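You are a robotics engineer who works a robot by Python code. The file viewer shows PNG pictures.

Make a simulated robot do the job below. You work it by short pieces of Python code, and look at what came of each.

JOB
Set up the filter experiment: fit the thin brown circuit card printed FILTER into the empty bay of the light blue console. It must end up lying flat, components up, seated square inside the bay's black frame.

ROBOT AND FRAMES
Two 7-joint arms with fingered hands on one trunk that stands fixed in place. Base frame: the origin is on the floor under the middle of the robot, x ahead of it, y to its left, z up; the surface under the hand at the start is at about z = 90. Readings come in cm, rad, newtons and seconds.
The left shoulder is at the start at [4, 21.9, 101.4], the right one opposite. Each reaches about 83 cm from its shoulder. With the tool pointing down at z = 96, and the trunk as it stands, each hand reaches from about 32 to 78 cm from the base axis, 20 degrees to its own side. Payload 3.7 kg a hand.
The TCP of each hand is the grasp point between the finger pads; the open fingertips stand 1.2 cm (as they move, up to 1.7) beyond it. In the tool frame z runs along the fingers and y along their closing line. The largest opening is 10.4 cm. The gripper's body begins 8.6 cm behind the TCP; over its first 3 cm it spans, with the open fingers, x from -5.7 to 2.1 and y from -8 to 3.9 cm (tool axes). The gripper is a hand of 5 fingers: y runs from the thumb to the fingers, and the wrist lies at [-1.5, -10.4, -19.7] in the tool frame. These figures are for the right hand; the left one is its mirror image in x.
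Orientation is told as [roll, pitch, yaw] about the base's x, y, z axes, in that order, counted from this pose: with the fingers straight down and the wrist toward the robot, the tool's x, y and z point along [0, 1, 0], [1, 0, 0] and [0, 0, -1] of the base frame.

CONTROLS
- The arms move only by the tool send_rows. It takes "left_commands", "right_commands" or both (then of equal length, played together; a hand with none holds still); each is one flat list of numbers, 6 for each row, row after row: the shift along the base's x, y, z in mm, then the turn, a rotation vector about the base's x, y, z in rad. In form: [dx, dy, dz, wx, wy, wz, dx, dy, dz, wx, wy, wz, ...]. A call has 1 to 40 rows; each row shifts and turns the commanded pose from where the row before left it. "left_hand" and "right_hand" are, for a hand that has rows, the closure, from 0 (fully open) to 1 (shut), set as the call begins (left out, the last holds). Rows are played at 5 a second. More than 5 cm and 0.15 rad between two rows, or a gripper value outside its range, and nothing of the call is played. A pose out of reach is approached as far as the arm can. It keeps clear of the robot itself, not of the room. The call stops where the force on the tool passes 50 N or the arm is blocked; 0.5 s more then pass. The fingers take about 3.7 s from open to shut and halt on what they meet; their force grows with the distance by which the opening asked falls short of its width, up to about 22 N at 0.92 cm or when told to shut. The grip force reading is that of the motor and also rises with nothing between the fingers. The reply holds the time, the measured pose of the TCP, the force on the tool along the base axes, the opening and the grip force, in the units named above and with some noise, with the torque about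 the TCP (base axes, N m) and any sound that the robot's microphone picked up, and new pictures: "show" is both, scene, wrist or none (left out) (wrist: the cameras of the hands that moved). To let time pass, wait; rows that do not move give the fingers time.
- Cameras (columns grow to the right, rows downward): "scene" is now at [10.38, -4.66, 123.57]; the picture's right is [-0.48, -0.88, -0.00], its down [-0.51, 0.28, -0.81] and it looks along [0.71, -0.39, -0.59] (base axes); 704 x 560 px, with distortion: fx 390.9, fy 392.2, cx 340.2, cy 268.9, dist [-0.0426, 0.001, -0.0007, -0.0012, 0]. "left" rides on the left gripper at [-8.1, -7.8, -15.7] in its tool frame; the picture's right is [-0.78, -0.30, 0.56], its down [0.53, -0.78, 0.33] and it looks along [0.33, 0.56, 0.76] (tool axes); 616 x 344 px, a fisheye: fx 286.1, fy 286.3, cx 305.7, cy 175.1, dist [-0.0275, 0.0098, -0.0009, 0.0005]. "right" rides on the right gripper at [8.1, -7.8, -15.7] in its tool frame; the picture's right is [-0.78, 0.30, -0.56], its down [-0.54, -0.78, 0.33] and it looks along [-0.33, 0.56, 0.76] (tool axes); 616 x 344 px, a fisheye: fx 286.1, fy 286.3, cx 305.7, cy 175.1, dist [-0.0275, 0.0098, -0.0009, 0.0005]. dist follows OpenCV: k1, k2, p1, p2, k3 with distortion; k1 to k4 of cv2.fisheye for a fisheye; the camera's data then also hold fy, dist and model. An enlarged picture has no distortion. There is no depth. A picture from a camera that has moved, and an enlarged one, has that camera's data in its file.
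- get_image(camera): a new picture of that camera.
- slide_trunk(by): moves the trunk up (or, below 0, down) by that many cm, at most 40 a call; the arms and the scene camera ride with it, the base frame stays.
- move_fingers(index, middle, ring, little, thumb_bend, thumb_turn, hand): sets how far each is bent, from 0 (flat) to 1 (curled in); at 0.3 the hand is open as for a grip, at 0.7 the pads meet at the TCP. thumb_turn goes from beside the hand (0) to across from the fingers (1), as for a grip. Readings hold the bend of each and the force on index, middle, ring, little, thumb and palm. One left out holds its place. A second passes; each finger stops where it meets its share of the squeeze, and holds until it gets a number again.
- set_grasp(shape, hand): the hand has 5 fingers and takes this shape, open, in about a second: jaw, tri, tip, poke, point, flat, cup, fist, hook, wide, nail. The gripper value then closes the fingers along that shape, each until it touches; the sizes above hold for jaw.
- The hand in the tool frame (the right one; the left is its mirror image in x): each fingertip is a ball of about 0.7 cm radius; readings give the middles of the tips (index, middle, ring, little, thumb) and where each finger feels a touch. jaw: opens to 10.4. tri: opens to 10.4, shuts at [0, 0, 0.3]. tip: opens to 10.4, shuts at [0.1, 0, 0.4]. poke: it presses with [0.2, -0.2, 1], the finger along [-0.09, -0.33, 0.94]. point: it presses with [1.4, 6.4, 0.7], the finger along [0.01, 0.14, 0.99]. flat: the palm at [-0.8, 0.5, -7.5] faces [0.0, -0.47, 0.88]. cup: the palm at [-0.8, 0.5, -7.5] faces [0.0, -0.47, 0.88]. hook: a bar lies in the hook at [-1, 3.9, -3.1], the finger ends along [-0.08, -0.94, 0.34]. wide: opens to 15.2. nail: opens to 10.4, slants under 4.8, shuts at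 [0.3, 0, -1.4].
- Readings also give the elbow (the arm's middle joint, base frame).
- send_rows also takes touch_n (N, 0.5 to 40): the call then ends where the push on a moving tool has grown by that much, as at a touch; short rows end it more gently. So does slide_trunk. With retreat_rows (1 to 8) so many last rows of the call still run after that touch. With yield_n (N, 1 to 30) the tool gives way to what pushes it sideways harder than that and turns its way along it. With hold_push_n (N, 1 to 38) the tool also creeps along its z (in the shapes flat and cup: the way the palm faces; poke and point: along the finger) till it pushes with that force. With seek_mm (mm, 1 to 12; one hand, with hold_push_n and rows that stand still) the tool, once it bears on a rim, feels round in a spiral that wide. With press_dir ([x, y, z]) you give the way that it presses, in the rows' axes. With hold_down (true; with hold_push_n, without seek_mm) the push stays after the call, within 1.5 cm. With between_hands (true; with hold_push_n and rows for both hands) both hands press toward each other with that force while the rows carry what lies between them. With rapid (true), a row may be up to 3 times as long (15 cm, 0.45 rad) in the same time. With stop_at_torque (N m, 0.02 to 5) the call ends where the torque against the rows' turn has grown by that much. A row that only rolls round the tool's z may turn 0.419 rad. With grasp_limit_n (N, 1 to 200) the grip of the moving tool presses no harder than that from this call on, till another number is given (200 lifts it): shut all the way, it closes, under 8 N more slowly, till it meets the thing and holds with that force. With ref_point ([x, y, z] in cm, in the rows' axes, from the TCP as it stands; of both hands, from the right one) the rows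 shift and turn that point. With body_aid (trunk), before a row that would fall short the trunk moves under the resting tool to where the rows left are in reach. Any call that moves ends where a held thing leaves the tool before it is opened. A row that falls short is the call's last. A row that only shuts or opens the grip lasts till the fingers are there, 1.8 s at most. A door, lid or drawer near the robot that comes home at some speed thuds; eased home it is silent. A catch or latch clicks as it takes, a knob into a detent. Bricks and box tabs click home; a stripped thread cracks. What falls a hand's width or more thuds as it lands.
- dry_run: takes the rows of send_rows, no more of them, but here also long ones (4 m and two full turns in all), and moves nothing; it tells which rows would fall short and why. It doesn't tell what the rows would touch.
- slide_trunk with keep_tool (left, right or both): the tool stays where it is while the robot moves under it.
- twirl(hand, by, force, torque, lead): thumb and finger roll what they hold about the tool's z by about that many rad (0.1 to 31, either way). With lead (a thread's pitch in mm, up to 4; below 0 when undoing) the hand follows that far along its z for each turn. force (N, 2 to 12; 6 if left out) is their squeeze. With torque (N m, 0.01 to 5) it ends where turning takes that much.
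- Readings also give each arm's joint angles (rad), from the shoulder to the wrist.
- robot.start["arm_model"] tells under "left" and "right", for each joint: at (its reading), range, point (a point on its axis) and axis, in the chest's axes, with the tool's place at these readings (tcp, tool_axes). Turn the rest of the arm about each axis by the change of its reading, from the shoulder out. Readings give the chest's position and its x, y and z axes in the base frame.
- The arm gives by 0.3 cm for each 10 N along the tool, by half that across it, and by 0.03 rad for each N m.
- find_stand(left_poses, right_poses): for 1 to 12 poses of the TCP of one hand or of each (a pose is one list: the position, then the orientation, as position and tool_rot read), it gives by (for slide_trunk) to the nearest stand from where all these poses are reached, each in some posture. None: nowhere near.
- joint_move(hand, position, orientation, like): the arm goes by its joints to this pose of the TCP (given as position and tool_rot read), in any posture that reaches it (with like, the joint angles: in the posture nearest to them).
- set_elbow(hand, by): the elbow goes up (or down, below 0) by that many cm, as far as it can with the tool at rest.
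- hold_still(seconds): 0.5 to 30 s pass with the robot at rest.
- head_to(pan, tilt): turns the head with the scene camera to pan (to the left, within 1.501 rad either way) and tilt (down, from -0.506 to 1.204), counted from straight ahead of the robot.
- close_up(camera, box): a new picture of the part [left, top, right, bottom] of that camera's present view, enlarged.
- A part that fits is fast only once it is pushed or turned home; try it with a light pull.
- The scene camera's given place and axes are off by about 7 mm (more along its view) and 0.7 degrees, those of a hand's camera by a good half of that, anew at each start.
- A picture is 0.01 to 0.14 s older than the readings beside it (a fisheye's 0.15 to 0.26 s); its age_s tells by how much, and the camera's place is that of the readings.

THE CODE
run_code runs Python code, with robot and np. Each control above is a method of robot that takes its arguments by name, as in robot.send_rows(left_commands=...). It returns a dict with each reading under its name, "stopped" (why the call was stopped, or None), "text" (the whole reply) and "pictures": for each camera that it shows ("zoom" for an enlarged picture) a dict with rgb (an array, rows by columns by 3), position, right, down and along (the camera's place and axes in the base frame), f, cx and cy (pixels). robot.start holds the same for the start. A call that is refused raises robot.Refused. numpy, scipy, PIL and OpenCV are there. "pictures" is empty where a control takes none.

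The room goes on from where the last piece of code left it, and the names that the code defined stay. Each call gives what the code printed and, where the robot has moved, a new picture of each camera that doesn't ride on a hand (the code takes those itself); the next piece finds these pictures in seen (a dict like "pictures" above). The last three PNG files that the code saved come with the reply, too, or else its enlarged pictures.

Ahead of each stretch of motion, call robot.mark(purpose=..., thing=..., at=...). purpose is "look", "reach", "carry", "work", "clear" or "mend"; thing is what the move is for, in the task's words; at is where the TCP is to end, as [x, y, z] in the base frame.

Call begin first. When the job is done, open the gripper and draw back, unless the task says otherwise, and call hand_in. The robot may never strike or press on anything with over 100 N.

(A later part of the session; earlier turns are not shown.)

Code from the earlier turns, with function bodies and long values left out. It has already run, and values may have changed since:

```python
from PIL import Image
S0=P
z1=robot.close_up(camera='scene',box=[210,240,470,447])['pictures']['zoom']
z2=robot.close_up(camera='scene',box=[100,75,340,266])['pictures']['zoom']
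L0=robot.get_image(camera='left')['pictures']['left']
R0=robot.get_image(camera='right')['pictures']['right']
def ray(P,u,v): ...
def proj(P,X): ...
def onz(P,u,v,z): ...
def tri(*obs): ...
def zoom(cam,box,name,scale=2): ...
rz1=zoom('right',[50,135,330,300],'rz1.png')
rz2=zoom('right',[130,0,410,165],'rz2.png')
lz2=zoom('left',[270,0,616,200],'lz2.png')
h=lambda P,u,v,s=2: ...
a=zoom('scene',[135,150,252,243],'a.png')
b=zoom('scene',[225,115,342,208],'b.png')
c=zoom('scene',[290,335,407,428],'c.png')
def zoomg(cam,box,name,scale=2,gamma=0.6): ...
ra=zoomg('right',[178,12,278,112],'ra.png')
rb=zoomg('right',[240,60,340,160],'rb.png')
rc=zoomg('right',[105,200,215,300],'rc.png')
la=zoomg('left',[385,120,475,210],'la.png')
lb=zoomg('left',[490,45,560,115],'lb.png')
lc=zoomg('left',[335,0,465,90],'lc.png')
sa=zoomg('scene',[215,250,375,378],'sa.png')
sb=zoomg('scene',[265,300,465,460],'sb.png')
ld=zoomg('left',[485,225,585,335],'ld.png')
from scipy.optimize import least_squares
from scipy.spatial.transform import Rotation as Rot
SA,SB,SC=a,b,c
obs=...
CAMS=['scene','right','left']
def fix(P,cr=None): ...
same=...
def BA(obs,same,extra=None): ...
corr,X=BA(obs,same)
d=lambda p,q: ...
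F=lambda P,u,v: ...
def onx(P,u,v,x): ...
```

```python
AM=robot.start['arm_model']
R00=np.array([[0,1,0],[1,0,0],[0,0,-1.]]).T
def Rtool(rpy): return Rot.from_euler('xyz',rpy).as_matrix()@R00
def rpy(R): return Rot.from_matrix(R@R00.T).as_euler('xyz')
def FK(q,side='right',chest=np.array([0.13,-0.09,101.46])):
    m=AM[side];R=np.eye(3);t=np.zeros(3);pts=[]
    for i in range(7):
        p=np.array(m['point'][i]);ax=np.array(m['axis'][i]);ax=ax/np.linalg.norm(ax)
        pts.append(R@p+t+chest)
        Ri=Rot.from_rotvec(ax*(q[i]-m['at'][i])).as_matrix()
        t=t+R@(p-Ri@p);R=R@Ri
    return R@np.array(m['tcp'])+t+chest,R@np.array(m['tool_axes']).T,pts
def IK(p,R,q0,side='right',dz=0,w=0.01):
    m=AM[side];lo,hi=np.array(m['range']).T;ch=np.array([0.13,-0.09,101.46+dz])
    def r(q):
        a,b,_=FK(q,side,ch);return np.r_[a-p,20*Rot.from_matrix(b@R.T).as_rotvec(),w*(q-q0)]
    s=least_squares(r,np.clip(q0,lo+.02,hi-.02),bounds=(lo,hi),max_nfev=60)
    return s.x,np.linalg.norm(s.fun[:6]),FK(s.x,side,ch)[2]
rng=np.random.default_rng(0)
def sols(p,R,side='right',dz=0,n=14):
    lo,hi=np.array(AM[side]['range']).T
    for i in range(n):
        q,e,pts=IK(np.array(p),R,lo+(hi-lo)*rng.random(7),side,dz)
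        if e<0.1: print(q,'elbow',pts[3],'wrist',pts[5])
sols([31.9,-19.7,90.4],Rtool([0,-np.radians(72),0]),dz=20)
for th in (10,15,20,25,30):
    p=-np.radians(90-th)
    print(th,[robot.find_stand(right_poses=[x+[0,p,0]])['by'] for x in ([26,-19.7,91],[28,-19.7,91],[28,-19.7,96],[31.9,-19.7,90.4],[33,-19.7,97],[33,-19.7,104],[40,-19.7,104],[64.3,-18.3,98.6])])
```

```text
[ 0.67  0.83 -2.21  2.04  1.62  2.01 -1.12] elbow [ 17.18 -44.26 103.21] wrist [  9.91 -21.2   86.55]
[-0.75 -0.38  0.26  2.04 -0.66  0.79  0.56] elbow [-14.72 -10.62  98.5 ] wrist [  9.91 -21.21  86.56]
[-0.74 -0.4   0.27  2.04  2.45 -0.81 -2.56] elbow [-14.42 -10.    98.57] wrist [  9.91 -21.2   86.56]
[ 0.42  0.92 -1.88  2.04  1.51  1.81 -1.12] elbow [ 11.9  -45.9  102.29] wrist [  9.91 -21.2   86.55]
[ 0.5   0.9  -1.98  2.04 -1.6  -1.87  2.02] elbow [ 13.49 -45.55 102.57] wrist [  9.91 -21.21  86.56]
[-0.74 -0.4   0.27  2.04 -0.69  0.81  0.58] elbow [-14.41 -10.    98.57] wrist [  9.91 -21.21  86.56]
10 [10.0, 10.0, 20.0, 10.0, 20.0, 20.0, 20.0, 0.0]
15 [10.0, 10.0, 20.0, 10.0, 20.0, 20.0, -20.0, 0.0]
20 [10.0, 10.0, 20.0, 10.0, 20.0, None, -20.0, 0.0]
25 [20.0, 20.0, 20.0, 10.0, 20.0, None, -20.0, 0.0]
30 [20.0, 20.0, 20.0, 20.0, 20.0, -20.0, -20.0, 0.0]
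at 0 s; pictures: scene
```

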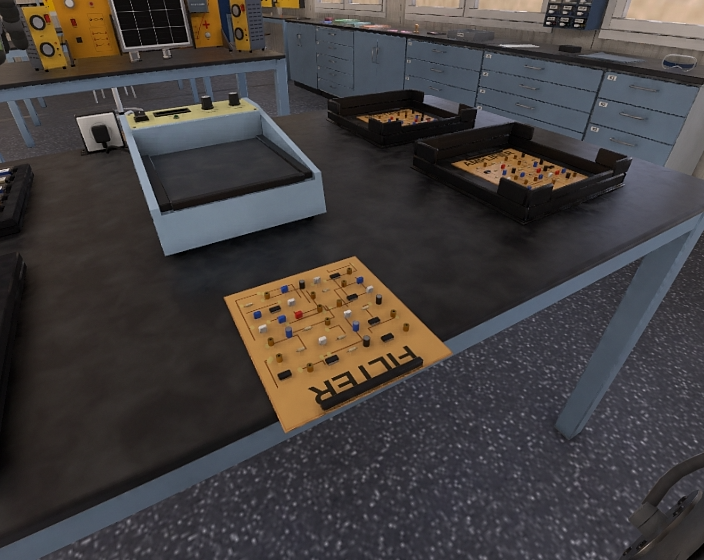

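```python
robot.mark(purpose='reach',thing='FILTER circuit card',at=[31.9,-19.7,90.4])
r=robot.slide_trunk(by=20,keep_tool='right')
print(r['text'])
```

```text
time: 3.5
left_position: [57.13, 2.19, 140.19]
left_tool_rot: [0.0, 0.002, 0.001]
left_force: [-0.1, -0.1, -0.2]
left_ft_torque: [-0.01, -0.01, 0.01]
left_gripper_width: 10.38
left_grip_force: 0.0
left_shape: jaw
left_bend: [0.3, 0.3, 0.3, 0.3, 0.3, 0.97]
left_finger forces: [0.0, 0.0, 0.0, 0.0, 0.1, 0.0]
left_fingertips: [[-0.69, 5.78, 0.35], [1.07, 5.83, 0.45], [2.86, 6.02, -0.05], [4.4, 5.68, -1.9], [0.06, -5.9, 0.26]]
left_joint angles: [2.173, -0.11, -0.972, 0.492, 1.007, -1.803, 0.52]
left_elbow: [28.98, 16.72, 139.95]
right_position: [34.26, -25.49, 127.46]
right_tool_rot: [0.002, 0.001, -0.001]
right_force: [-0.6, -0.5, -0.2]
right_ft_torque: [-0.01, 0.01, -0.01]
right_gripper_width: 10.37
right_grip_force: 0.0
right_shape: jaw
right_bend: [0.3, 0.3, 0.3, 0.3, 0.3, 0.97]
right_finger forces: [0.0, 0.0, 0.0, 0.0, 0.1, 0.0]
right_fingertips: [[0.66, 5.78, 0.24], [-1.06, 5.84, 0.4], [-2.81, 5.82, -0.03], [-4.31, 5.68, -1.95], [-0.01, -5.9, 0.23]]
right_joint angles: [0.169, 2.239, 0.545, 2.14, -1.077, 1.243, -2.32]
right_elbow: [1.92, -46.11, 141.79]
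trunk travel left (down, up): [-45.1, 2.1]
chest position: [0.18, -0.23, 121.24]
chest axes: [[1.0, 0.0, -0.0018], [0.0, 1.0, 0.0016], [0.0018, -0.0016, 1.0]]
head pan, tilt: [-0.497, 0.625]
at 3 s; pictures: scene
```

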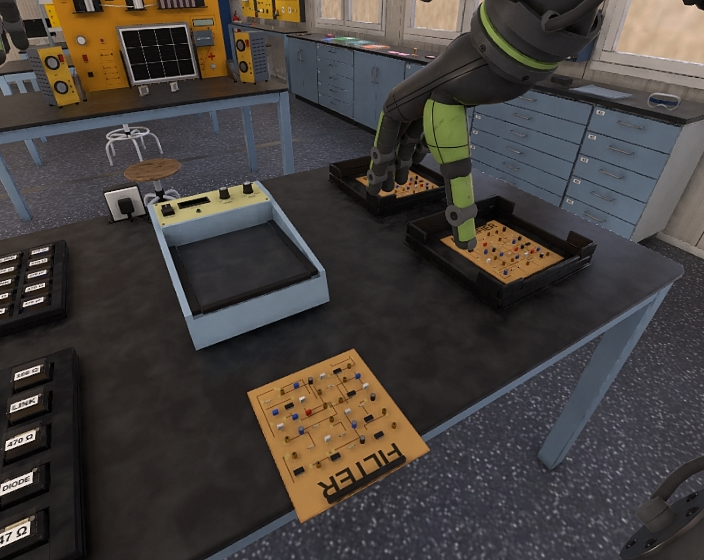

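```python
def Z(cam,box,name,gamma=0.65):
    z=zoomg(cam,box,name,2,gamma); z['cam']=cam; return z
s2a=Z('scene',[225,342,452,524],'s2a.png')
s2b=Z('scene',[130,178,352,356],'s2b.png')
s2c=Z('scene',[330,85,550,261],'s2c.png')
```

```text
s2a.png (563, 704, 3) 1173.3 356.2 -219.3
s2b.png (563, 704, 3) 1224.0 666.7 287.1
s2c.png (563, 704, 3) 1222.0 31.7 586.9
at 3 s; pictures: s2a.png, s2b.png, s2c.png
```

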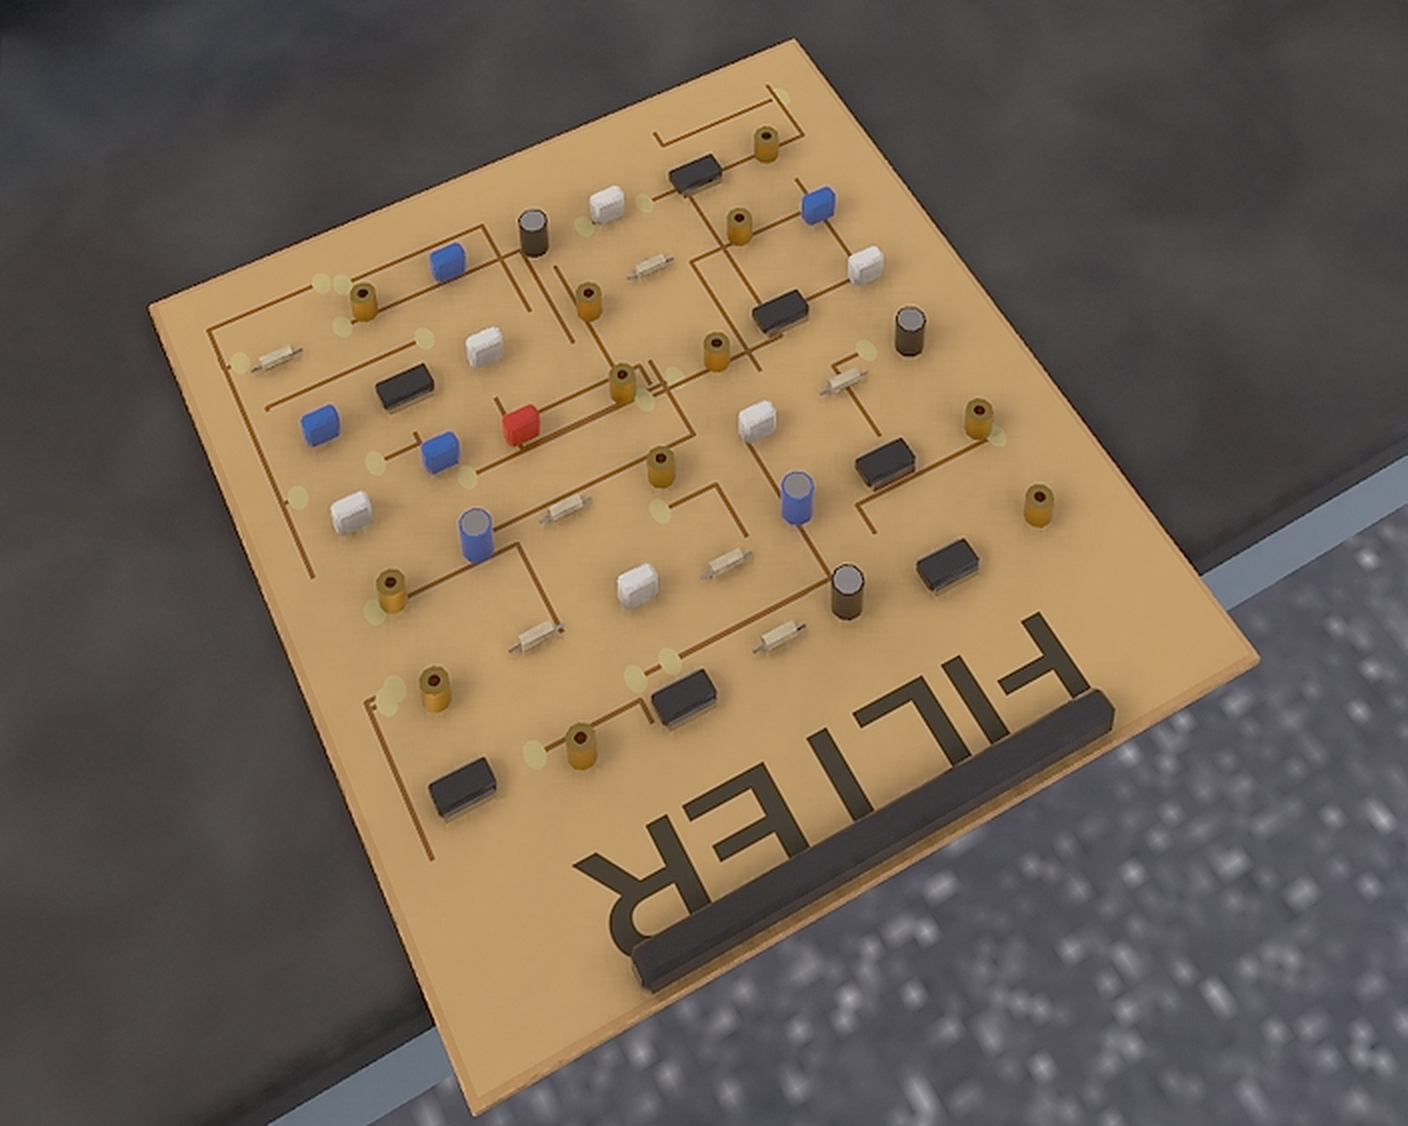

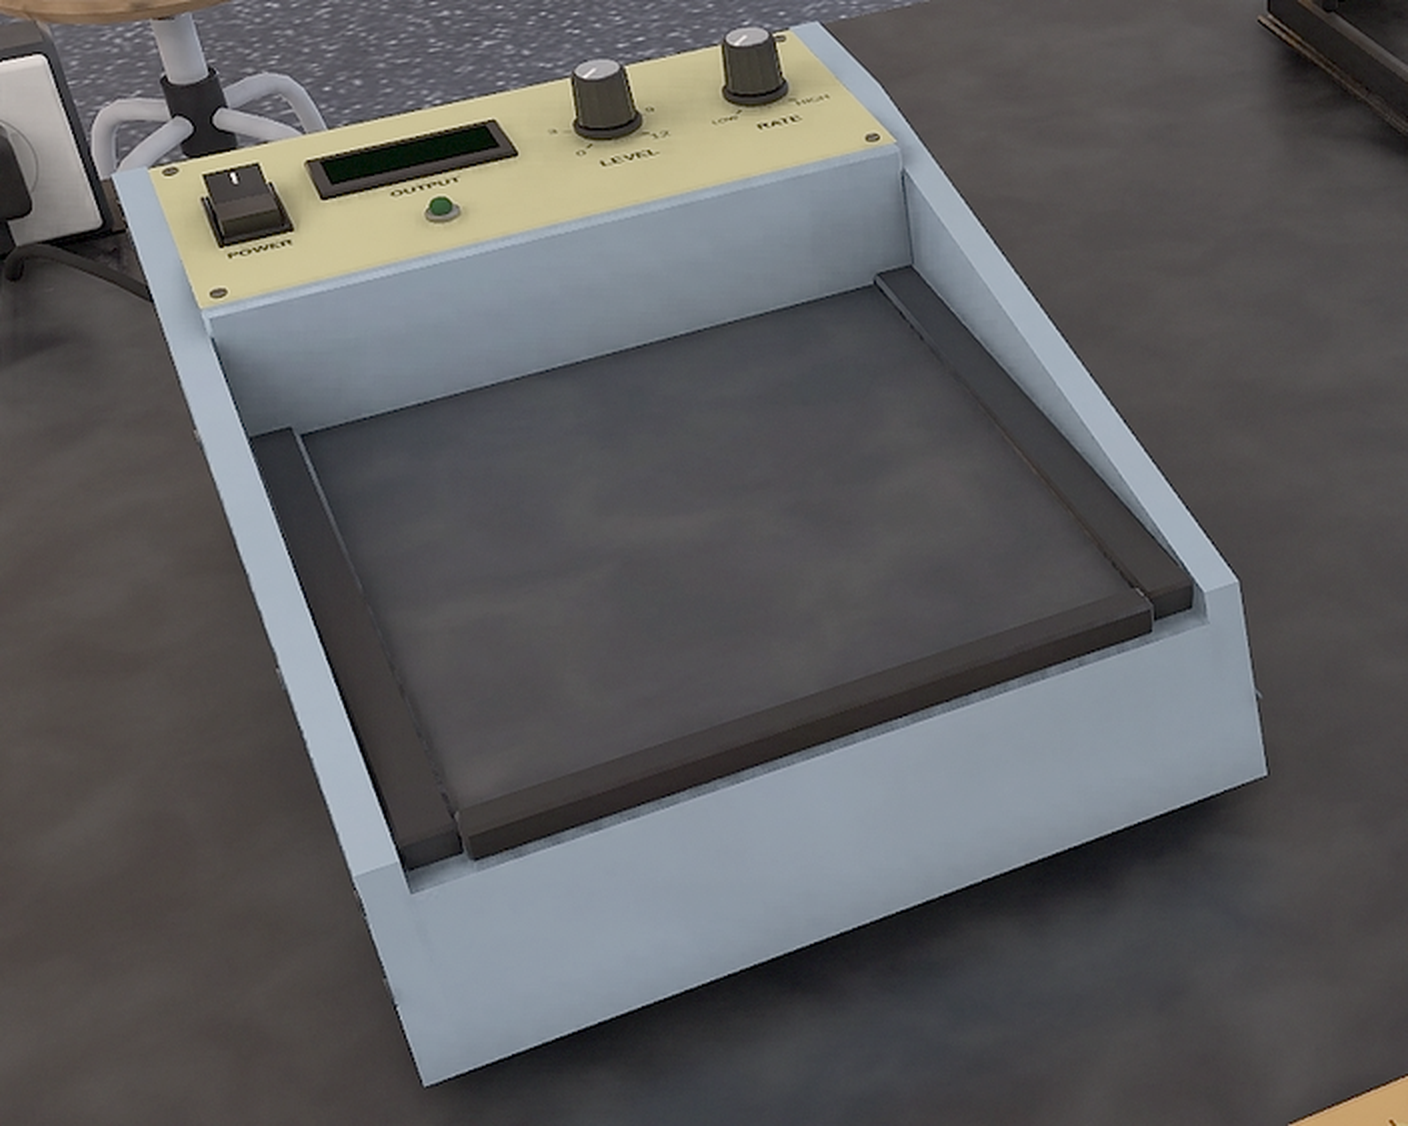

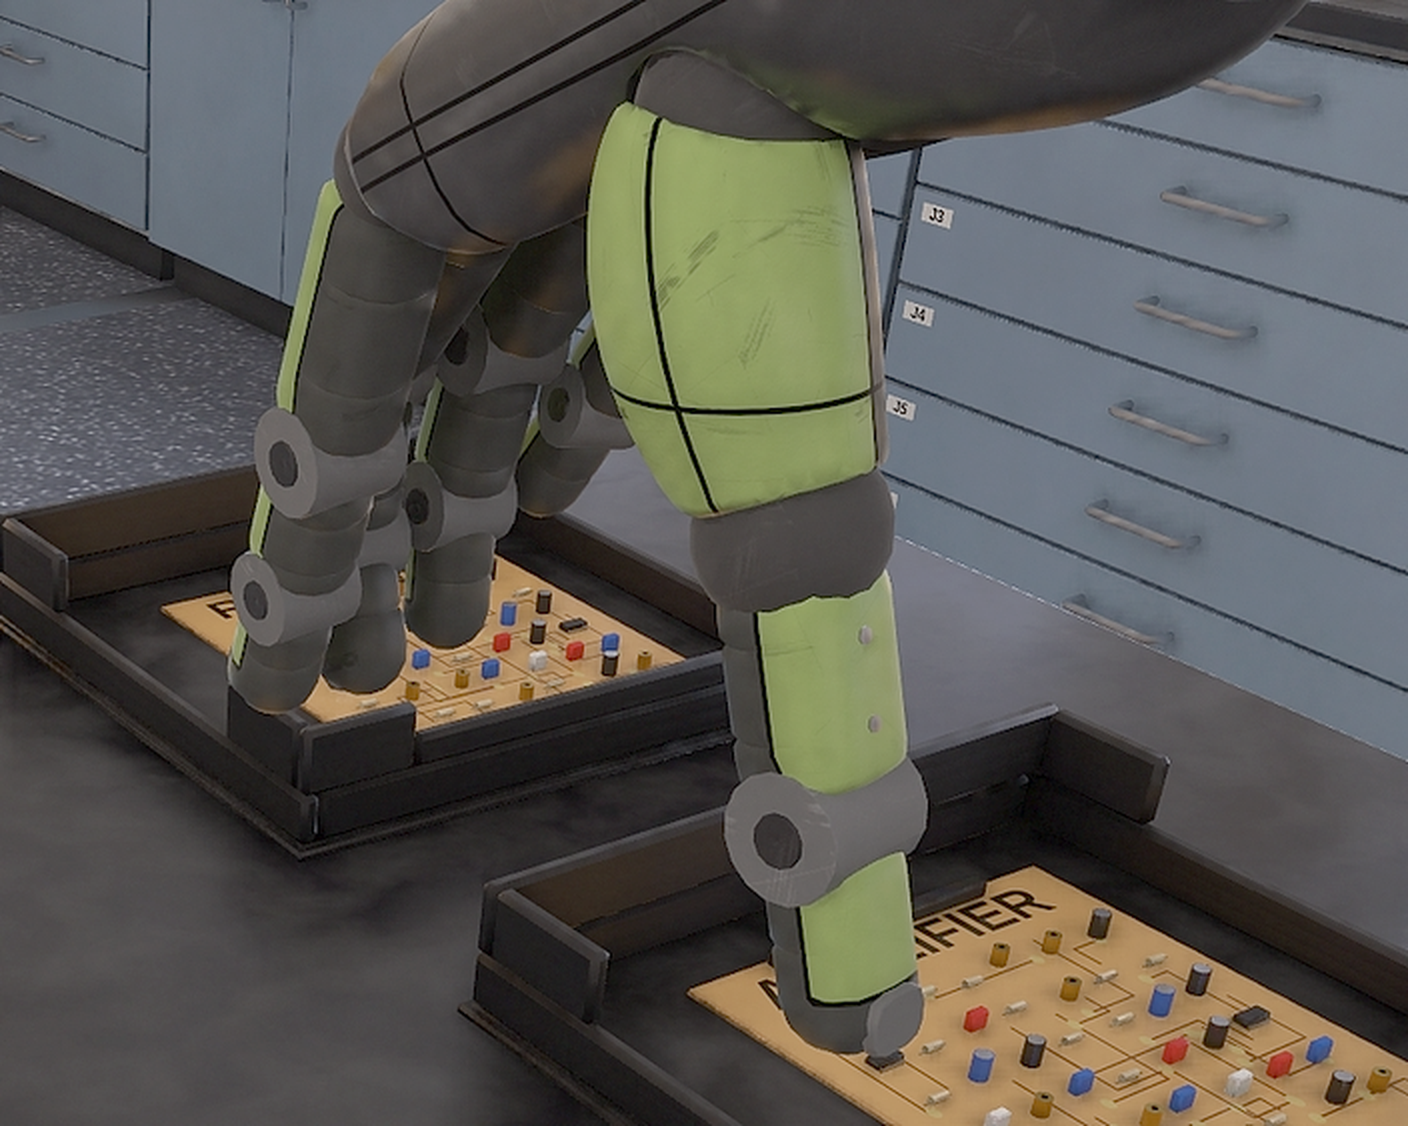

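```python
for k,uv in dict(cFL=(148,306),cFR=(795,38),cNL=(474,1114),cNR=(1261,659),cR=(572,865),cE=(763,763),cF=(1039,612),cp1=(534,753),cp2=(660,511),cp3=(866,350),cp4=(468,476)).items(): obs[k].append(h(s2a,*uv))
for k,uv in dict(BL=(425,1087),BR=(1268,773),TL=(354,877),TLi=(399,864),TR=(1239,581),TRi=(1204,592),DL=(411,893),DR=(1208,619),railL=(291,428),railR=(878,272),railRo=(913,265),floorL=(301,436),floorR=(875,284),frL=(476,860),frR=(1151,631),ftL=(461,807),ftR=(1133,589),scrL=(218,293),scrR=(872,137),backL=(113,173),backR=(821,23)).items(): obs[k].append(h(s2b,*uv))
corr,X=BA(obs,same)
from scipy.interpolate import CubicSpline, PchipInterpolator
def rows_from(poses):
    out=[]
    for (p0,R0_),(p1,R1_) in zip(poses[:-1],poses[1:]):
        out+=list((np.array(p1)-np.array(p0))*10)+list(Rot.from_matrix(R1_@R0_.T).as_rotvec())
    return [float(x) for x in out]
def path(way,n,ease=True):
    W=np.array(way,float)
    s=np.r_[0,np.cumsum(np.linalg.norm(np.diff(W[:,:3],axis=0),axis=1)+20*np.linalg.norm(np.diff(W[:,3:],axis=0),axis=1))]
    f=PchipInterpolator(s/s[-1],W)
    t=np.linspace(0,1,n+1)
    if ease: t=0.3*t+0.7*(3*t*t-2*t**3)
    return [(w[:3],Rtool(w[3:])) for w in f(t)]
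cur=lambda r:list(r['right_position'])+list(r['right_tool_rot'])
D=np.radians
way=[cur(r),[38,-29,112,0,D(-22),D(8)],[32,-27,101,0,D(-45),D(12)],[27.2,-21.5,94,0,D(-66),D(4)],[27.5,-19.7,90.9,0,D(-74),D(-1)]]
ps=path(way,24)
for p,R in ps:
    w=p+R@[-1.5,-10.4,-19.7]; print(p,'wrist',w,round(np.linalg.norm(w-[4,-22,121.3]),1),'thumb',p+R@[0,-3,0.5])
print(robot.dry_run(right_commands=rows_from(ps))['text'])
```

```text
rms 0.4952199205123766
scene [0.16 0.68 0.35] [0.04 0.15 0.84]
right [ 0.23 -0.28 -0.23] [ 0.27  0.47 -0.14]
left [ 0.09  0.14 -0.03] [ 0.17  0.06 -0.17]
cFL [ 52.42 -10.21  89.84] [0.2  0.17 0.21] [0.03, 0.01, 0.05, 0.03, 0.02]
cFR [ 52.04 -30.21  89.85] [0.21 0.18 0.21] [0.01, 0.03, 0.06, 0.02, 0.02]
cNL [30.43 -9.83 89.83] [0.19 0.16 0.21] [0.02, 0.02, 0.04, 0.01]
cNR [ 30.05 -29.78  89.85] [0.2  0.17 0.22] [0.03, 0.03, 0.0]
cR [ 33.76 -13.7   89.89] [0.19 0.16 0.21] [0.01, 0.02, 0.05, 0.01, 0.02]
cE [ 33.66 -18.43  89.9 ] [0.2  0.17 0.21] [0.01, 0.03, 0.01, 0.02, 0.02]
cF [ 33.53 -25.94  89.88] [0.2  0.17 0.21] [0.01, 0.02, 0.01]
cp1 [ 36.36 -14.03  89.9 ] [0.19 0.16 0.21] [0.01, 0.02, 0.03, 0.01, 0.02]
cp2 [ 40.28 -19.33  89.89] [0.2  0.17 0.21] [0.01, 0.01, 0.0, 0.01, 0.01]
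cp3 [ 41.68 -26.23  89.9 ] [0.2  0.17 0.21] [0.01, 0.01, 0.0, 0.01, 0.01]
cp4 [ 43.49 -15.58  89.88] [0.2  0.17 0.21] [0.02, 0.03, 0.03, 0.02]
BL [64.27 -5.03 91.25] [0.2  0.18 0.21] [0.03, 0.01, 0.01, 0.03]
BR [ 64.36 -31.82  91.24] [0.21 0.19 0.21] [0.04, 0.02, 0.02, 0.04]
TL [65.78 -5.04 98.02] [0.2  0.18 0.21] [0.0, 0.05, 0.03, 0.04]
TLi [65.78 -6.2  98.  ] [0.2  0.18 0.21] [0.03, 0.03, 0.0, 0.05]
TR [ 65.91 -31.84  98.  ] [0.21 0.19 0.21] [0.01, 0.02, 0.01, 0.01]
TRi [ 65.92 -30.64  97.99] [0.21 0.19 0.21] [0.02, 0.01, 0.01, 0.02]
DL [65.6  -6.23 96.97] [0.2  0.18 0.21] [0.01, 0.02, 0.02, 0.01]
DR [ 65.68 -30.62  97.  ] [0.21 0.19 0.21] [0.02, 0.05, 0.01, 0.07]
railL [89.81 -7.73 98.21] [0.23 0.22 0.21] [0.01, 0.01, 0.04, 0.05]
railR [ 89.97 -28.98  98.21] [0.25 0.23 0.22] [0.01, 0.02, 0.03]
railRo [ 89.91 -30.31  98.2 ] [0.24 0.23 0.21] [0.03, 0.03, 0.05, 0.03]
floorL [89.75 -7.95 97.86] [0.24 0.22 0.22] [0.01, 0.02, 0.04, 0.04]
floorR [ 89.92 -28.79  97.81] [0.25 0.23 0.22] [0.02, 0.01, 0.01]
frL [65.86 -8.1  97.11] [0.2  0.18 0.21] [0.02, 0.01, 0.01, 0.02]
frR [ 65.93 -28.8   97.13] [0.21 0.19 0.21] [0.01, 0.03, 0.01, 0.04]
ftL [66.84 -8.11 98.22] [0.2  0.18 0.21] [0.03, 0.02, 0.03, 0.07]
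ftR [ 66.9  -28.73  98.23] [0.21 0.19 0.21] [0.02, 0.02, 0.04]
scrL [ 90.98  -6.82 103.13] [0.23 0.22 0.21] [0.01, 0.01, 0.02, 0.02]
scrR [ 91.05 -29.8  103.13] [0.24 0.23 0.21] [0.02, 0.01, 0.0, 0.02]
backL [102.55  -4.95 103.  ] [0.3  0.25 0.22] [0.05, 0.03, 0.03, 0.01]
backR [102.53 -31.84 102.99] [0.31 0.26 0.22] [0.07, 0.08, 0.04, 0.08]
[ 34.26 -25.49 127.46] wrist [ 23.88 -27.02 147.17] 33.0 thumb [ 31.26 -25.49 126.96]
[ 34.68 -25.79 126.69] wrist [ 24.01 -27.4  146.23] 32.4 thumb [ 31.69 -25.81 126.15]
[ 35.23 -26.2  125.61] wrist [ 24.13 -27.93 144.9 ] 31.6 thumb [ 32.25 -26.25 125.  ]
[ 35.83 -26.67 124.25] wrist [ 24.2  -28.57 143.21] 30.5 thumb [ 32.87 -26.77 123.55]
[ 36.43 -27.19 122.66] wrist [ 24.16 -29.29 141.2 ] 29.3 thumb [ 33.5  -27.33 121.86]
[ 36.97 -27.7  120.88] wrist [ 23.98 -30.06 138.88] 27.8 thumb [ 34.08 -27.89 119.95]
[ 37.41 -28.18 118.94] wrist [ 23.62 -30.83 136.3 ] 26.2 thumb [ 34.57 -28.41 117.88]
[ 37.73 -28.58 116.89] wrist [ 23.09 -31.56 133.49] 24.6 thumb [ 34.96 -28.85 115.68]
[ 37.92 -28.86 114.77] wrist [ 22.4  -32.21 130.47] 23.0 thumb [ 35.23 -29.18 113.4 ]
[ 38.   -28.99 112.6 ] wrist [ 21.59 -32.74 127.28] 21.5 thumb [ 35.4  -29.35 111.06]
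[ 37.8  -28.95 110.42] wrist [ 20.52 -33.11 123.94] 20.1 thumb [ 35.32 -29.33 108.71]
[ 36.95 -28.73 108.23] wrist [ 18.83 -33.35 120.42] 18.7 thumb [ 34.61 -29.13 106.34]
[ 35.66 -28.37 106.07] wrist [ 16.76 -33.45 116.82] 17.7 thumb [ 33.46 -28.78 104.01]
[ 34.16 -27.89 104.01] wrist [ 14.57 -33.39 113.21] 17.5 thumb [ 32.14 -28.3  101.78]
[ 32.74 -27.35 102.1 ] wrist [ 12.56 -33.14 109.69] 18.2 thumb [ 30.9  -27.74  99.72]
[ 31.58 -26.75 100.38] wrist [ 10.9  -32.65 106.36] 19.6 thumb [ 29.92 -27.1   97.86]
[ 30.34 -25.82  98.9 ] wrist [  9.18 -31.47 103.26] 21.0 thumb [ 28.86 -26.11  96.26]
[ 29.1  -24.67  97.58] wrist [  7.55 -29.79 100.36] 22.6 thumb [ 27.81 -24.89  94.84]
[ 28.09 -23.49  96.37] wrist [  6.25 -27.93  97.64] 24.5 thumb [ 26.98 -23.64  93.54]
[ 27.44 -22.43  95.21] wrist [  5.43 -26.17  95.09] 26.6 thumb [ 26.5  -22.52  92.32]
[ 27.2  -21.57  94.11] wrist [  5.13 -24.68  92.74] 28.7 thumb [ 26.43 -21.63  91.17]
[ 27.21 -20.92  93.07] wrist [  5.16 -23.43  90.61] 30.7 thumb [ 26.58 -20.94  90.09]
[ 27.27 -20.39  92.16] wrist [  5.28 -22.33  88.8 ] 32.5 thumb [ 26.76 -20.4   89.16]
[ 27.38 -19.98  91.42] wrist [  5.47 -21.44  87.35] 34.0 thumb [ 26.96 -19.98  88.41]
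[ 27.5 -19.7  90.9] wrist [  5.67 -20.82  86.33] 35.0 thumb [ 27.15 -19.69  87.88]
right hand would fall short: row 9, 10, 11, 12, 13, 14, 15, 16, 17, 18, 19, 20, 21, 22, 23, 24 (row 9: joint 4 at its end (1 is at the shoulder); short by 2.1 cm and 0.07 rad; another posture of the arm reaches the last pose; with body_aid the robot looks for a place from which the rows are in reach)
right fingertips at the last pose, as now bent (base frame): [[29.2, -19.0, 96.6], [29.3, -20.7, 96.7], [28.9, -22.4, 96.8], [27.0, -23.9, 97.1], [25.9, -19.6, 85.4]]
at 3 s; pictures: scene
```

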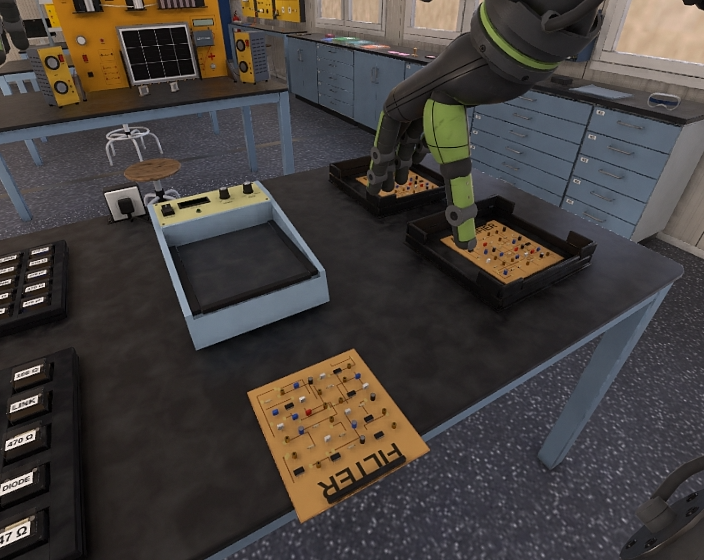

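```python
qc=np.array(r['right_joint angles']);ch=np.array(r['chest position'])
Rg=Rtool([0,D(-74),D(-1)])
qt,e,pts=IK(np.array([27.5,-19.8,90.6]),Rg,np.array([-0.2,0.9,-1.0,2.1,1.0,1.2,-1.0]),dz=19.8);print(qt,e,pts[3])
for t in np.linspace(0,1,11):
    p,R,pts=FK(qc+(qt-qc)*t,chest=ch);print(p,np.degrees(rpy(R)),'wrist',pts[5],'elbow',pts[3])
def wp(w,o): return list(np.array(w)-Rtool(D(o))@[-1.5,-10.4,-19.7])+list(D(o))
way=[cur(r),wp([27,-35,128],[0,-20,10]),wp([21,-37,107],[0,-48,18]),wp([12.5,-30,97],[0,-66,11]),[28.3,-20.6,95.6,0,D(-73),D(2)],[27.5,-19.8,90.6,0,D(-74),D(-1)]]
ps=path(way,26)
for p,R in ps:
    w=p+R@[-1.5,-10.4,-19.7]; print(p,'wrist',w,round(np.linalg.norm(w-[4,-22,121.3]),1),'thumb',p+R@[0,-3,0.5])
print(robot.dry_run(right_commands=rows_from(ps))['text'])
more=[(np.array(w[:3]),Rtool(D(w[3:]))) for w in ([31.9,-19.8,90.1,0,-74,-1],[33,-19.8,96,0,-76,-1],[37,-19.5,102,0,-76,-1],[45,-19,105,0,-74,0],[55,-18.5,105,0,-74,0],[64.5,-18.4,102,0,-66,0],[64.5,-18.4,98.4,0,-62,0],[61,-18.4,98.6,0,-62,0],[67,-18.4,99.4,0,-55,0])]
print(robot.dry_run(right_commands=rows_from(ps+more))['text'])
```

```text
[-0.39  0.86 -1.03  2.04  1.13  1.45 -1.02] 2.2171706861098847e-05 [ -3.36 -44.75 100.57]
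[ 34.16 -25.41 127.49] [-0.05  0.06  0.03] wrist [ 23.73 -26.9  147.23] elbow [  2.32 -46.24 141.82]
[ 31.58 -24.29 121.68] [20.04 21.67 -6.  ] wrist [ 27.69 -32.09 142.28] elbow [  4.04 -48.97 138.15]
[ 28.85 -22.23 118.44] [40.45 45.71 -4.1 ] wrist [ 30.59 -36.32 135.72] elbow [  5.31 -51.14 133.99]
[ 26.93 -20.32 117.38] [78.58 68.   20.24] wrist [ 32.17 -39.31 127.98] elbow [  6.07 -52.67 129.47]
[ 26.4  -19.34 117.44] [164.48  67.25  95.24] wrist [ 32.23 -40.83 119.57] elbow [  6.27 -53.53 124.74]
[ 27.31 -19.57 117.29] [-161.33   42.98  120.19] wrist [ 30.71 -40.79 111.09] elbow [  5.89 -53.71 119.96]
[ 29.14 -20.75 115.71] [-147.45   14.97  125.46] wrist [ 27.69 -39.19 103.13] elbow [  4.95 -53.2  115.29]
[ 31.01 -22.22 111.97] [-137.96  -13.79  125.51] wrist [ 23.36 -36.15  96.23] elbow [  3.48 -52.02 110.89]
[ 31.9  -23.1  106.03] [-128.05  -42.46  121.32] wrist [ 18.   -31.91  90.88] elbow [  1.55 -50.2  106.89]
[ 30.92 -22.53  98.51] [-105.38  -69.55  102.25] wrist [ 11.97 -26.75  87.39] elbow [ -0.75 -47.81 103.41]
[ 27.55 -19.94  90.58] [ -0. -74.  -1.] wrist [  5.69 -21.06  85.97] elbow [ -3.31 -44.89 100.55]
[ 34.26 -25.49 127.46] wrist [ 23.88 -27.02 147.17] 33.0 thumb [ 31.26 -25.49 126.96]
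[ 34.93 -25.9  126.77] wrist [ 24.34 -27.52 146.36] 32.7 thumb [ 31.93 -25.92 126.24]
[ 35.84 -26.46 125.81] wrist [ 24.95 -28.2  145.22] 32.4 thumb [ 32.85 -26.51 125.23]
[ 36.93 -27.12 124.61] wrist [ 25.64 -29.03 143.77] 32.0 thumb [ 33.96 -27.22 123.96]
[ 38.15 -27.85 123.19] wrist [ 26.35 -29.97 142.03] 31.5 thumb [ 35.2  -28.   122.46]
[ 39.42 -28.59 121.59] wrist [ 26.99 -30.99 139.99] 31.0 thumb [ 36.5  -28.8  120.75]
[ 40.64 -29.31 119.83] wrist [ 27.5  -32.04 137.67] 30.4 thumb [ 37.77 -29.57 118.87]
[ 41.72 -29.93 117.93] wrist [ 27.78 -33.06 135.09] 29.6 thumb [ 38.9  -30.25 116.83]
[ 42.53 -30.39 115.92] wrist [ 27.74 -33.99 132.26] 28.8 thumb [ 39.79 -30.78 114.67]
[ 42.96 -30.63 113.84] wrist [ 27.29 -34.76 129.19] 27.7 thumb [ 40.31 -31.08 112.41]
[ 42.97 -30.63 111.63] wrist [ 26.39 -35.38 125.82] 26.5 thumb [ 40.44 -31.12 110.02]
[ 42.8  -30.46 109.2 ] wrist [ 25.27 -36.02 121.86] 25.5 thumb [ 40.43 -31.   107.37]
[ 42.48 -30.16 106.72] wrist [ 24.07 -36.62 117.56] 25.1 thumb [ 40.31 -30.73 104.66]
[ 42.04 -29.75 104.41] wrist [ 22.88 -37.04 113.25] 25.4 thumb [ 40.1  -30.33 102.14]
[ 41.5  -29.26 102.51] wrist [ 21.75 -37.16 109.3 ] 26.2 thumb [ 39.79 -29.81 100.05]
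[ 40.83 -28.7  101.21] wrist [ 20.6  -36.82 106.07] 27.0 thumb [ 39.34 -29.18  98.6 ]
[ 39.4  -27.73 100.35] wrist [ 18.69 -35.55 103.24] 26.9 thumb [ 38.13 -28.11  97.61]
[ 37.42 -26.45  99.67] wrist [ 16.3  -33.6  100.68] 26.7 thumb [ 36.37 -26.73  96.83]
[ 35.35 -25.14  99.01] wrist [ 13.94 -31.44  98.42] 26.7 thumb [ 34.49 -25.33  96.1 ]
[ 33.52 -23.96  98.27] wrist [ 11.95 -29.43  96.47] 27.1 thumb [ 32.81 -24.09  95.32]
[ 31.55 -22.74  97.59] wrist [  9.85 -27.18  94.79] 27.6 thumb [ 30.96 -22.82  94.6 ]
[ 29.76 -21.63  96.87] wrist [  7.98 -25.    93.3 ] 28.4 thumb [ 29.28 -21.67  93.87]
[ 28.58 -20.82  96.02] wrist [  6.77 -23.36  91.96] 29.5 thumb [ 28.16 -20.84  93.01]
[ 28.04 -20.37  94.89] wrist [  6.22 -22.34  90.58] 30.8 thumb [ 27.66 -20.38  91.87]
[ 27.71 -20.07  93.3 ] wrist [  5.89 -21.64  88.83] 32.5 thumb [ 27.35 -20.07  90.28]
[ 27.54 -19.89  91.77] wrist [  5.72 -21.18  87.22] 34.1 thumb [ 27.19 -19.89  88.74]
[ 27.5 -19.8  90.6] wrist [  5.67 -20.92  86.03] 35.3 thumb [ 27.15 -19.79  87.58]
right hand would fall short: row 19, 20, 21, 22, 23, 24, 25, 26 (row 19: joint 5, 7 at its end (1 is at the shoulder); short by 1.3 cm and 0.035 rad; another posture of the arm reaches the last pose; with body_aid the robot looks for a place from which the rows are in reach)
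right fingertips at the last pose, as now bent (base frame): [[29.3, -19.1, 96.3], [29.4, -20.8, 96.4], [28.9, -22.5, 96.5], [27.0, -24.0, 96.9], [25.9, -19.7, 85.1]]
right hand would fall short: row 19, 20, 21, 22, 23, 24, 25, 26, 27, 28, 29, 30, 31, 32, 33, 34, 35 (row 19: joint 5, 7 at its end (1 is at the shoulder); short by 1.3 cm and 0.035 rad; another posture of the arm reaches the last pose; with body_aid the robot looks for a place from which the rows are in reach)
right fingertips at the last pose, as now bent (base frame): [[70.4, -17.7, 104.2], [70.6, -19.4, 104.2], [70.2, -21.1, 104.5], [68.6, -22.6, 105.4], [63.7, -18.3, 94.7]]
at 3 s; pictures: scene
```

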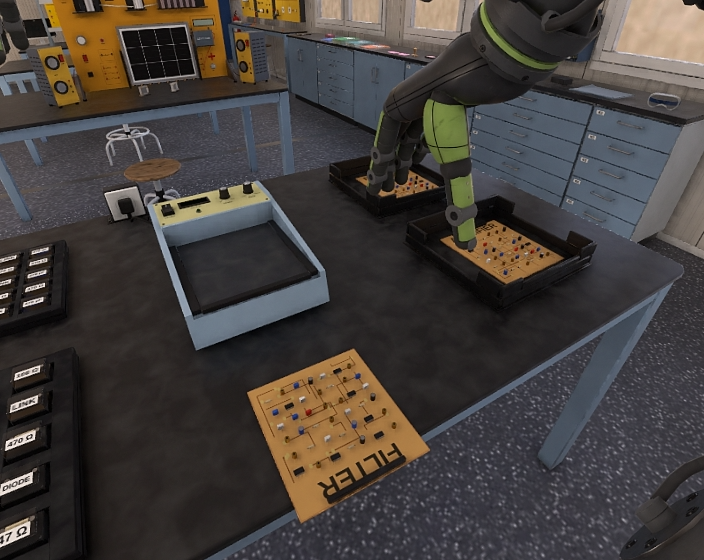

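```python
def jpath(qa,qb,n,pend,chest):
    ts=np.linspace(0,1,400);fk=[FK(qa+(qb-qa)*t,chest=chest)[:2] for t in ts]
    s=np.r_[0,np.cumsum([Rot.from_matrix(b[1]@a[1].T).magnitude() for a,b in zip(fk[:-1],fk[1:])])]
    w=np.ones(n);w[0]=w[-1]=0.45;w[1]=w[-2]=0.8
    u=np.r_[0,np.cumsum(w)]/w.sum()*s[-1]
    print('turn',s[-1],'max step',np.diff(u).max())
    return [FK(qa+(qb-qa)*t,chest=chest)[:2] for t in np.interp(u,s,ts)]
pre=np.array([26.0,-20.0,91.0])
qt,e,pts=IK(pre,Rg,np.array([-0.2,0.9,-1.0,2.1,1.0,1.2,-1.0]),dz=19.8);print(qt,e,pts[3])
ps=jpath(qc,qt,38,pre,ch)
ps[0]=(np.array(r['right_position']),Rtool(r['right_tool_rot']));ps[-1]=(pre,Rg)
for p,R in ps[::2]+ps[-4:]:
    print(p,'wrist',p+R@[-1.5,-10.4,-19.7],'thumb',p+R@[0,-3,0.7],'cam',p+R@[8.1,-7.8,-15.7])
print(robot.dry_run(right_commands=rows_from(ps))['text'])
print(robot.dry_run(right_commands=rows_from(ps[::2]+more))['text'])
```

```text
[-0.42  0.88 -1.05  2.06  1.1   1.48 -1.03] 9.564228764730549e-05 [ -3.92 -45.14 101.22]
turn 5.277136048073727 max step 0.1445790698102396
[ 34.26 -25.49 127.46] wrist [ 23.88 -27.02 147.17] thumb [ 31.26 -25.49 126.76] cam [ 26.48 -17.41 143.18]
[ 33.37 -25.24 125.19] wrist [ 25.24 -28.72 145.69] thumb [ 30.31 -25.01 124.87] cam [ 27.95 -18.82 142.58]
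[ 31.88 -24.58 122.09] wrist [ 27.35 -31.44 142.84] thumb [ 28.87 -24.07 122.43] cam [ 30.51 -21.35 141.08]
[ 30.29 -23.59 119.75] wrist [ 29.15 -33.9  139.52] thumb [ 27.47 -22.94 120.8 ] cam [ 32.99 -23.91 138.87]
[ 28.76 -22.45 118.16] wrist [ 30.58 -36.04 135.78] thumb [ 26.3 -21.8 119.9] cam [ 35.25 -26.39 135.91]
[ 27.45 -21.33 117.23] wrist [ 31.6  -37.82 131.69] thumb [ 25.5  -20.83 119.56] cam [ 37.14 -28.66 132.24]
[ 26.47 -20.36 116.83] wrist [ 32.19 -39.21 127.34] thumb [ 25.14 -20.15 119.6 ] cam [ 38.53 -30.58 127.92]
[ 25.91 -19.66 116.77] wrist [ 32.32 -40.18 122.81] thumb [ 25.26 -19.82 119.78] cam [ 39.3  -32.05 123.09]
[ 25.79 -19.29 116.85] wrist [ 31.97 -40.7  118.19] thumb [ 25.85 -19.89 119.87] cam [ 39.38 -32.96 117.92]
[ 26.09 -19.27 116.85] wrist [ 31.14 -40.77 113.58] thumb [ 26.83 -20.33 119.64] cam [ 38.72 -33.25 112.62]
[ 26.74 -19.58 116.56] wrist [ 29.84 -40.39 109.07] thumb [ 28.09 -21.06 118.9 ] cam [ 37.32 -32.89 107.39]
[ 27.65 -20.16 115.81] wrist [ 28.09 -39.55 104.75] thumb [ 29.45 -21.99 117.51] cam [ 35.23 -31.88 102.47]
[ 28.65 -20.91 114.47] wrist [ 25.92 -38.28 100.71] thumb [ 30.76 -22.97 115.38] cam [ 32.53 -30.28  98.03]
[ 29.6  -21.71 112.45] wrist [ 23.35 -36.6   97.04] thumb [ 31.81 -23.85 112.5 ] cam [ 29.34 -28.16  94.25]
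[ 30.31 -22.4  109.74] wrist [ 20.45 -34.53  93.81] thumb [ 32.43 -24.47 108.91] cam [ 25.81 -25.61  91.24]
[ 30.61 -22.84 106.38] wrist [ 17.25 -32.12  91.09] thumb [ 32.46 -24.68 104.74] cam [ 22.07 -22.77  89.06]
[ 30.35 -22.87 102.47] wrist [ 13.82 -29.41  88.95] thumb [ 31.76 -24.34 100.16] cam [ 18.28 -19.74  87.72]
[ 29.38 -22.37  98.18] wrist [ 10.23 -26.45  87.44] thumb [ 30.24 -23.34  95.39] cam [ 14.57 -16.65  87.18]
[ 27.6  -21.22  93.73] wrist [  6.55 -23.3   86.59] thumb [ 27.84 -21.61  90.68] cam [ 11.04 -13.6   87.37]
[ 26. -20.  91.] wrist [  4.17 -21.12  86.43] thumb [ 25.85 -20.    87.92] cam [  8.9  -11.6   87.83]
[ 28.59 -21.88  95.96] wrist [  8.4  -24.9   86.93] thumb [ 29.15 -22.57  93.01] cam [ 12.78 -15.12  87.19]
[ 27.6  -21.22  93.73] wrist [  6.55 -23.3   86.59] thumb [ 27.84 -21.61  90.68] cam [ 11.04 -13.6   87.37]
[ 26.65 -20.56  91.96] wrist [  5.06 -22.    86.45] thumb [ 26.64 -20.7   88.88] cam [  9.69 -12.4   87.63]
[ 26. -20.  91.] wrist [  4.17 -21.12  86.43] thumb [ 25.85 -20.    87.92] cam [  8.9  -11.6   87.83]
every row is in reach
right fingertips at the last pose, as now bent (base frame): [[27.8, -19.3, 96.7], [27.9, -21.0, 96.8], [27.4, -22.7, 96.9], [25.5, -24.2, 97.2], [24.5, -19.9, 85.5]]
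every row is in reach
right fingertips at the last pose, as now bent (base frame): [[70.4, -17.7, 104.2], [70.6, -19.4, 104.2], [70.3, -21.1, 104.5], [68.6, -22.6, 105.4], [63.7, -18.3, 94.7]]
at 3 s; pictures: scene
```

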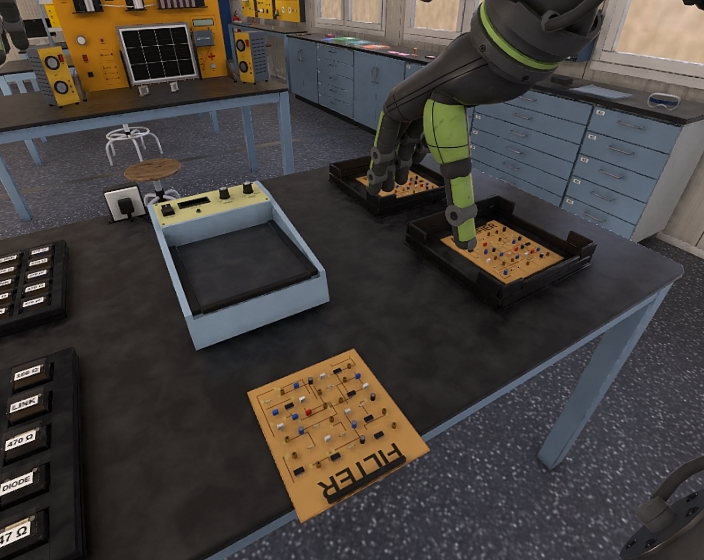

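```python
n=len(ps)-1
bump=lambda t:np.sin(np.pi*np.clip((t-0.35)/0.65,0,1))**1.5
ps2=[(p+bump(i/n)*np.array([-2.0,-0.5,2.0])+np.array([0.5,0.1,-0.6])*(i/n)**4,R) for i,(p,R) in enumerate(ps)]
rows=rows_from(ps2)
dr=robot.dry_run(right_commands=rows);print(dr['text'])
if 'every row is in reach' in dr['text']:
    robot.mark(purpose='reach',thing='FILTER circuit card',at=[31.9,-19.8,90.1])
    r=robot.send_rows(right_commands=rows,right_hand=0.68,show='both')
    print('\n'.join(l for l in r['text'].split('\n') if not l.startswith('left')))
    R1=r['pictures']['right'];R1['cam']='right'
    Image.fromarray(R1['rgb']).resize((1232,688),Image.LANCZOS).save('r1.png')
```

```text
every row is in reach
right fingertips at the last pose, as now bent (base frame): [[28.3, -19.2, 96.1], [28.4, -20.9, 96.2], [27.9, -22.6, 96.3], [26.0, -24.1, 96.6], [24.9, -19.8, 84.9]]
time: 11.5
right_position: [26.35, -19.92, 90.68]
right_tool_rot: [-0.003, -1.29, -0.017]
right_force: [-0.4, 0.0, -0.9]
right_ft_torque: [-0.01, 0.05, -0.01]
right_gripper_width: 3.46
right_grip_force: 0.1
right_shape: jaw
right_bend: [0.58, 0.57, 0.57, 0.57, 0.57, 1.0]
right_finger forces: [0.1, 0.1, 0.0, 0.0, 0.1, 0.1]
right_fingertips: [[0.56, 2.42, 0.35], [-1.1, 2.4, 0.36], [-2.71, 2.34, -0.04], [-4.22, 2.61, -1.23], [-0.03, -2.49, 0.36]]
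right_joint angles: [-0.452, 0.841, -0.991, 2.042, 1.086, 1.44, -1.018]
right_elbow: [-4.88, -44.48, 100.68]
right joints allow a turn about the tool's z of: [1.571, -1.745]
trunk travel left (down, up): [-45.1, 2.1]
chest position: [0.19, -0.11, 121.35]
chest axes: [[1.0, 0.0, -0.0009], [0.0, 1.0, 0.0013], [0.0009, -0.0013, 1.0]]
head pan, tilt: [-0.497, 0.625]
at 12 s; pictures: scene, r1.png
```

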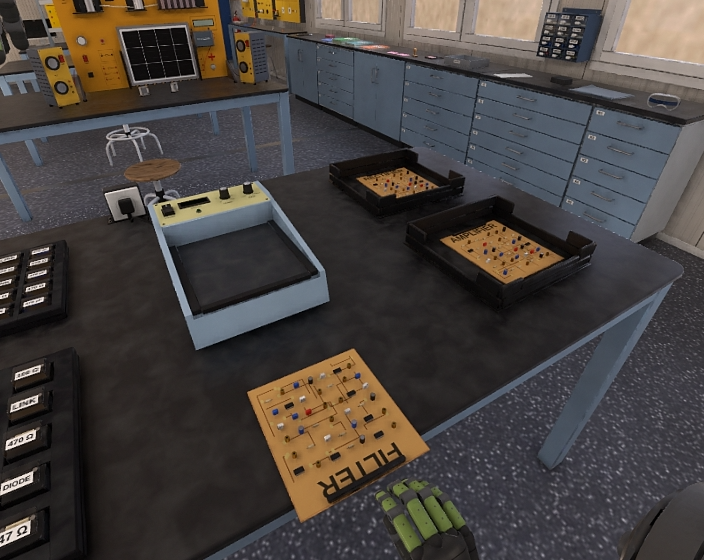

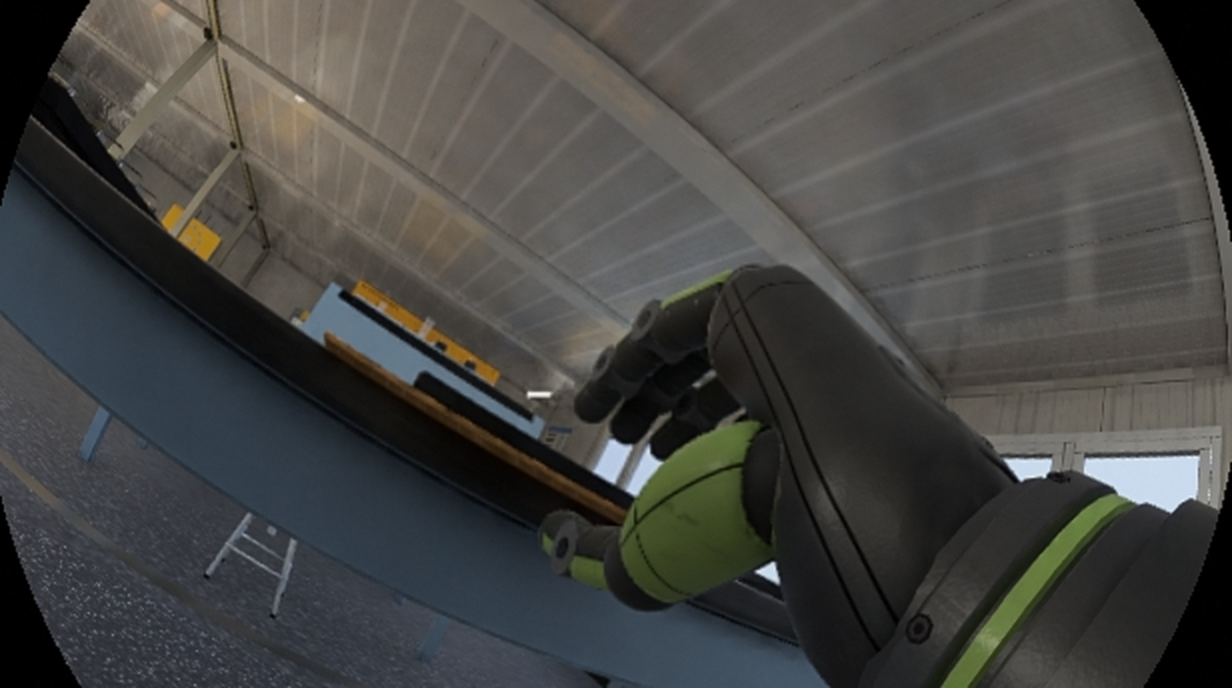

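```python
from PIL import ImageDraw
def tips(r): return np.array(r['right_position'])+np.array(r['right_fingertips'])@Rtool(r['right_tool_rot']).T
def over(z,name,pts,col='red'):
    im=Image.open(name);d=ImageDraw.Draw(im)
    for u,v in (proj(fix(z),pts)+0.5)*2-0.5: d.ellipse([u-3,v-3,u+3,v+3],outline=col)
    im.save(name)
r3=Z('right',[145,130,345,330],'r3.png',0.5)
s3=Z('scene',[290,416,470,560],'s3.png')
for z,nm in ((r3,'r3.png'),(s3,'s3.png')):
    over(z,nm,tips(r));over(z,nm,[X['cNL'],X['cNR']],'cyan')
print(tips(r))
```

```text
r3.png (616, 616, 3) 697.4 507.5 126.2
s3.png (563, 704, 3) 1447.8 197.9 -547.1
[[ 27.37 -19.38  92.91]
 [ 27.34 -21.04  92.89]
 [ 26.91 -22.64  92.94]
 [ 25.81 -24.13  93.53]
 [ 26.01 -19.95  88.19]]
at 12 s; pictures: r3.png, s3.png
```

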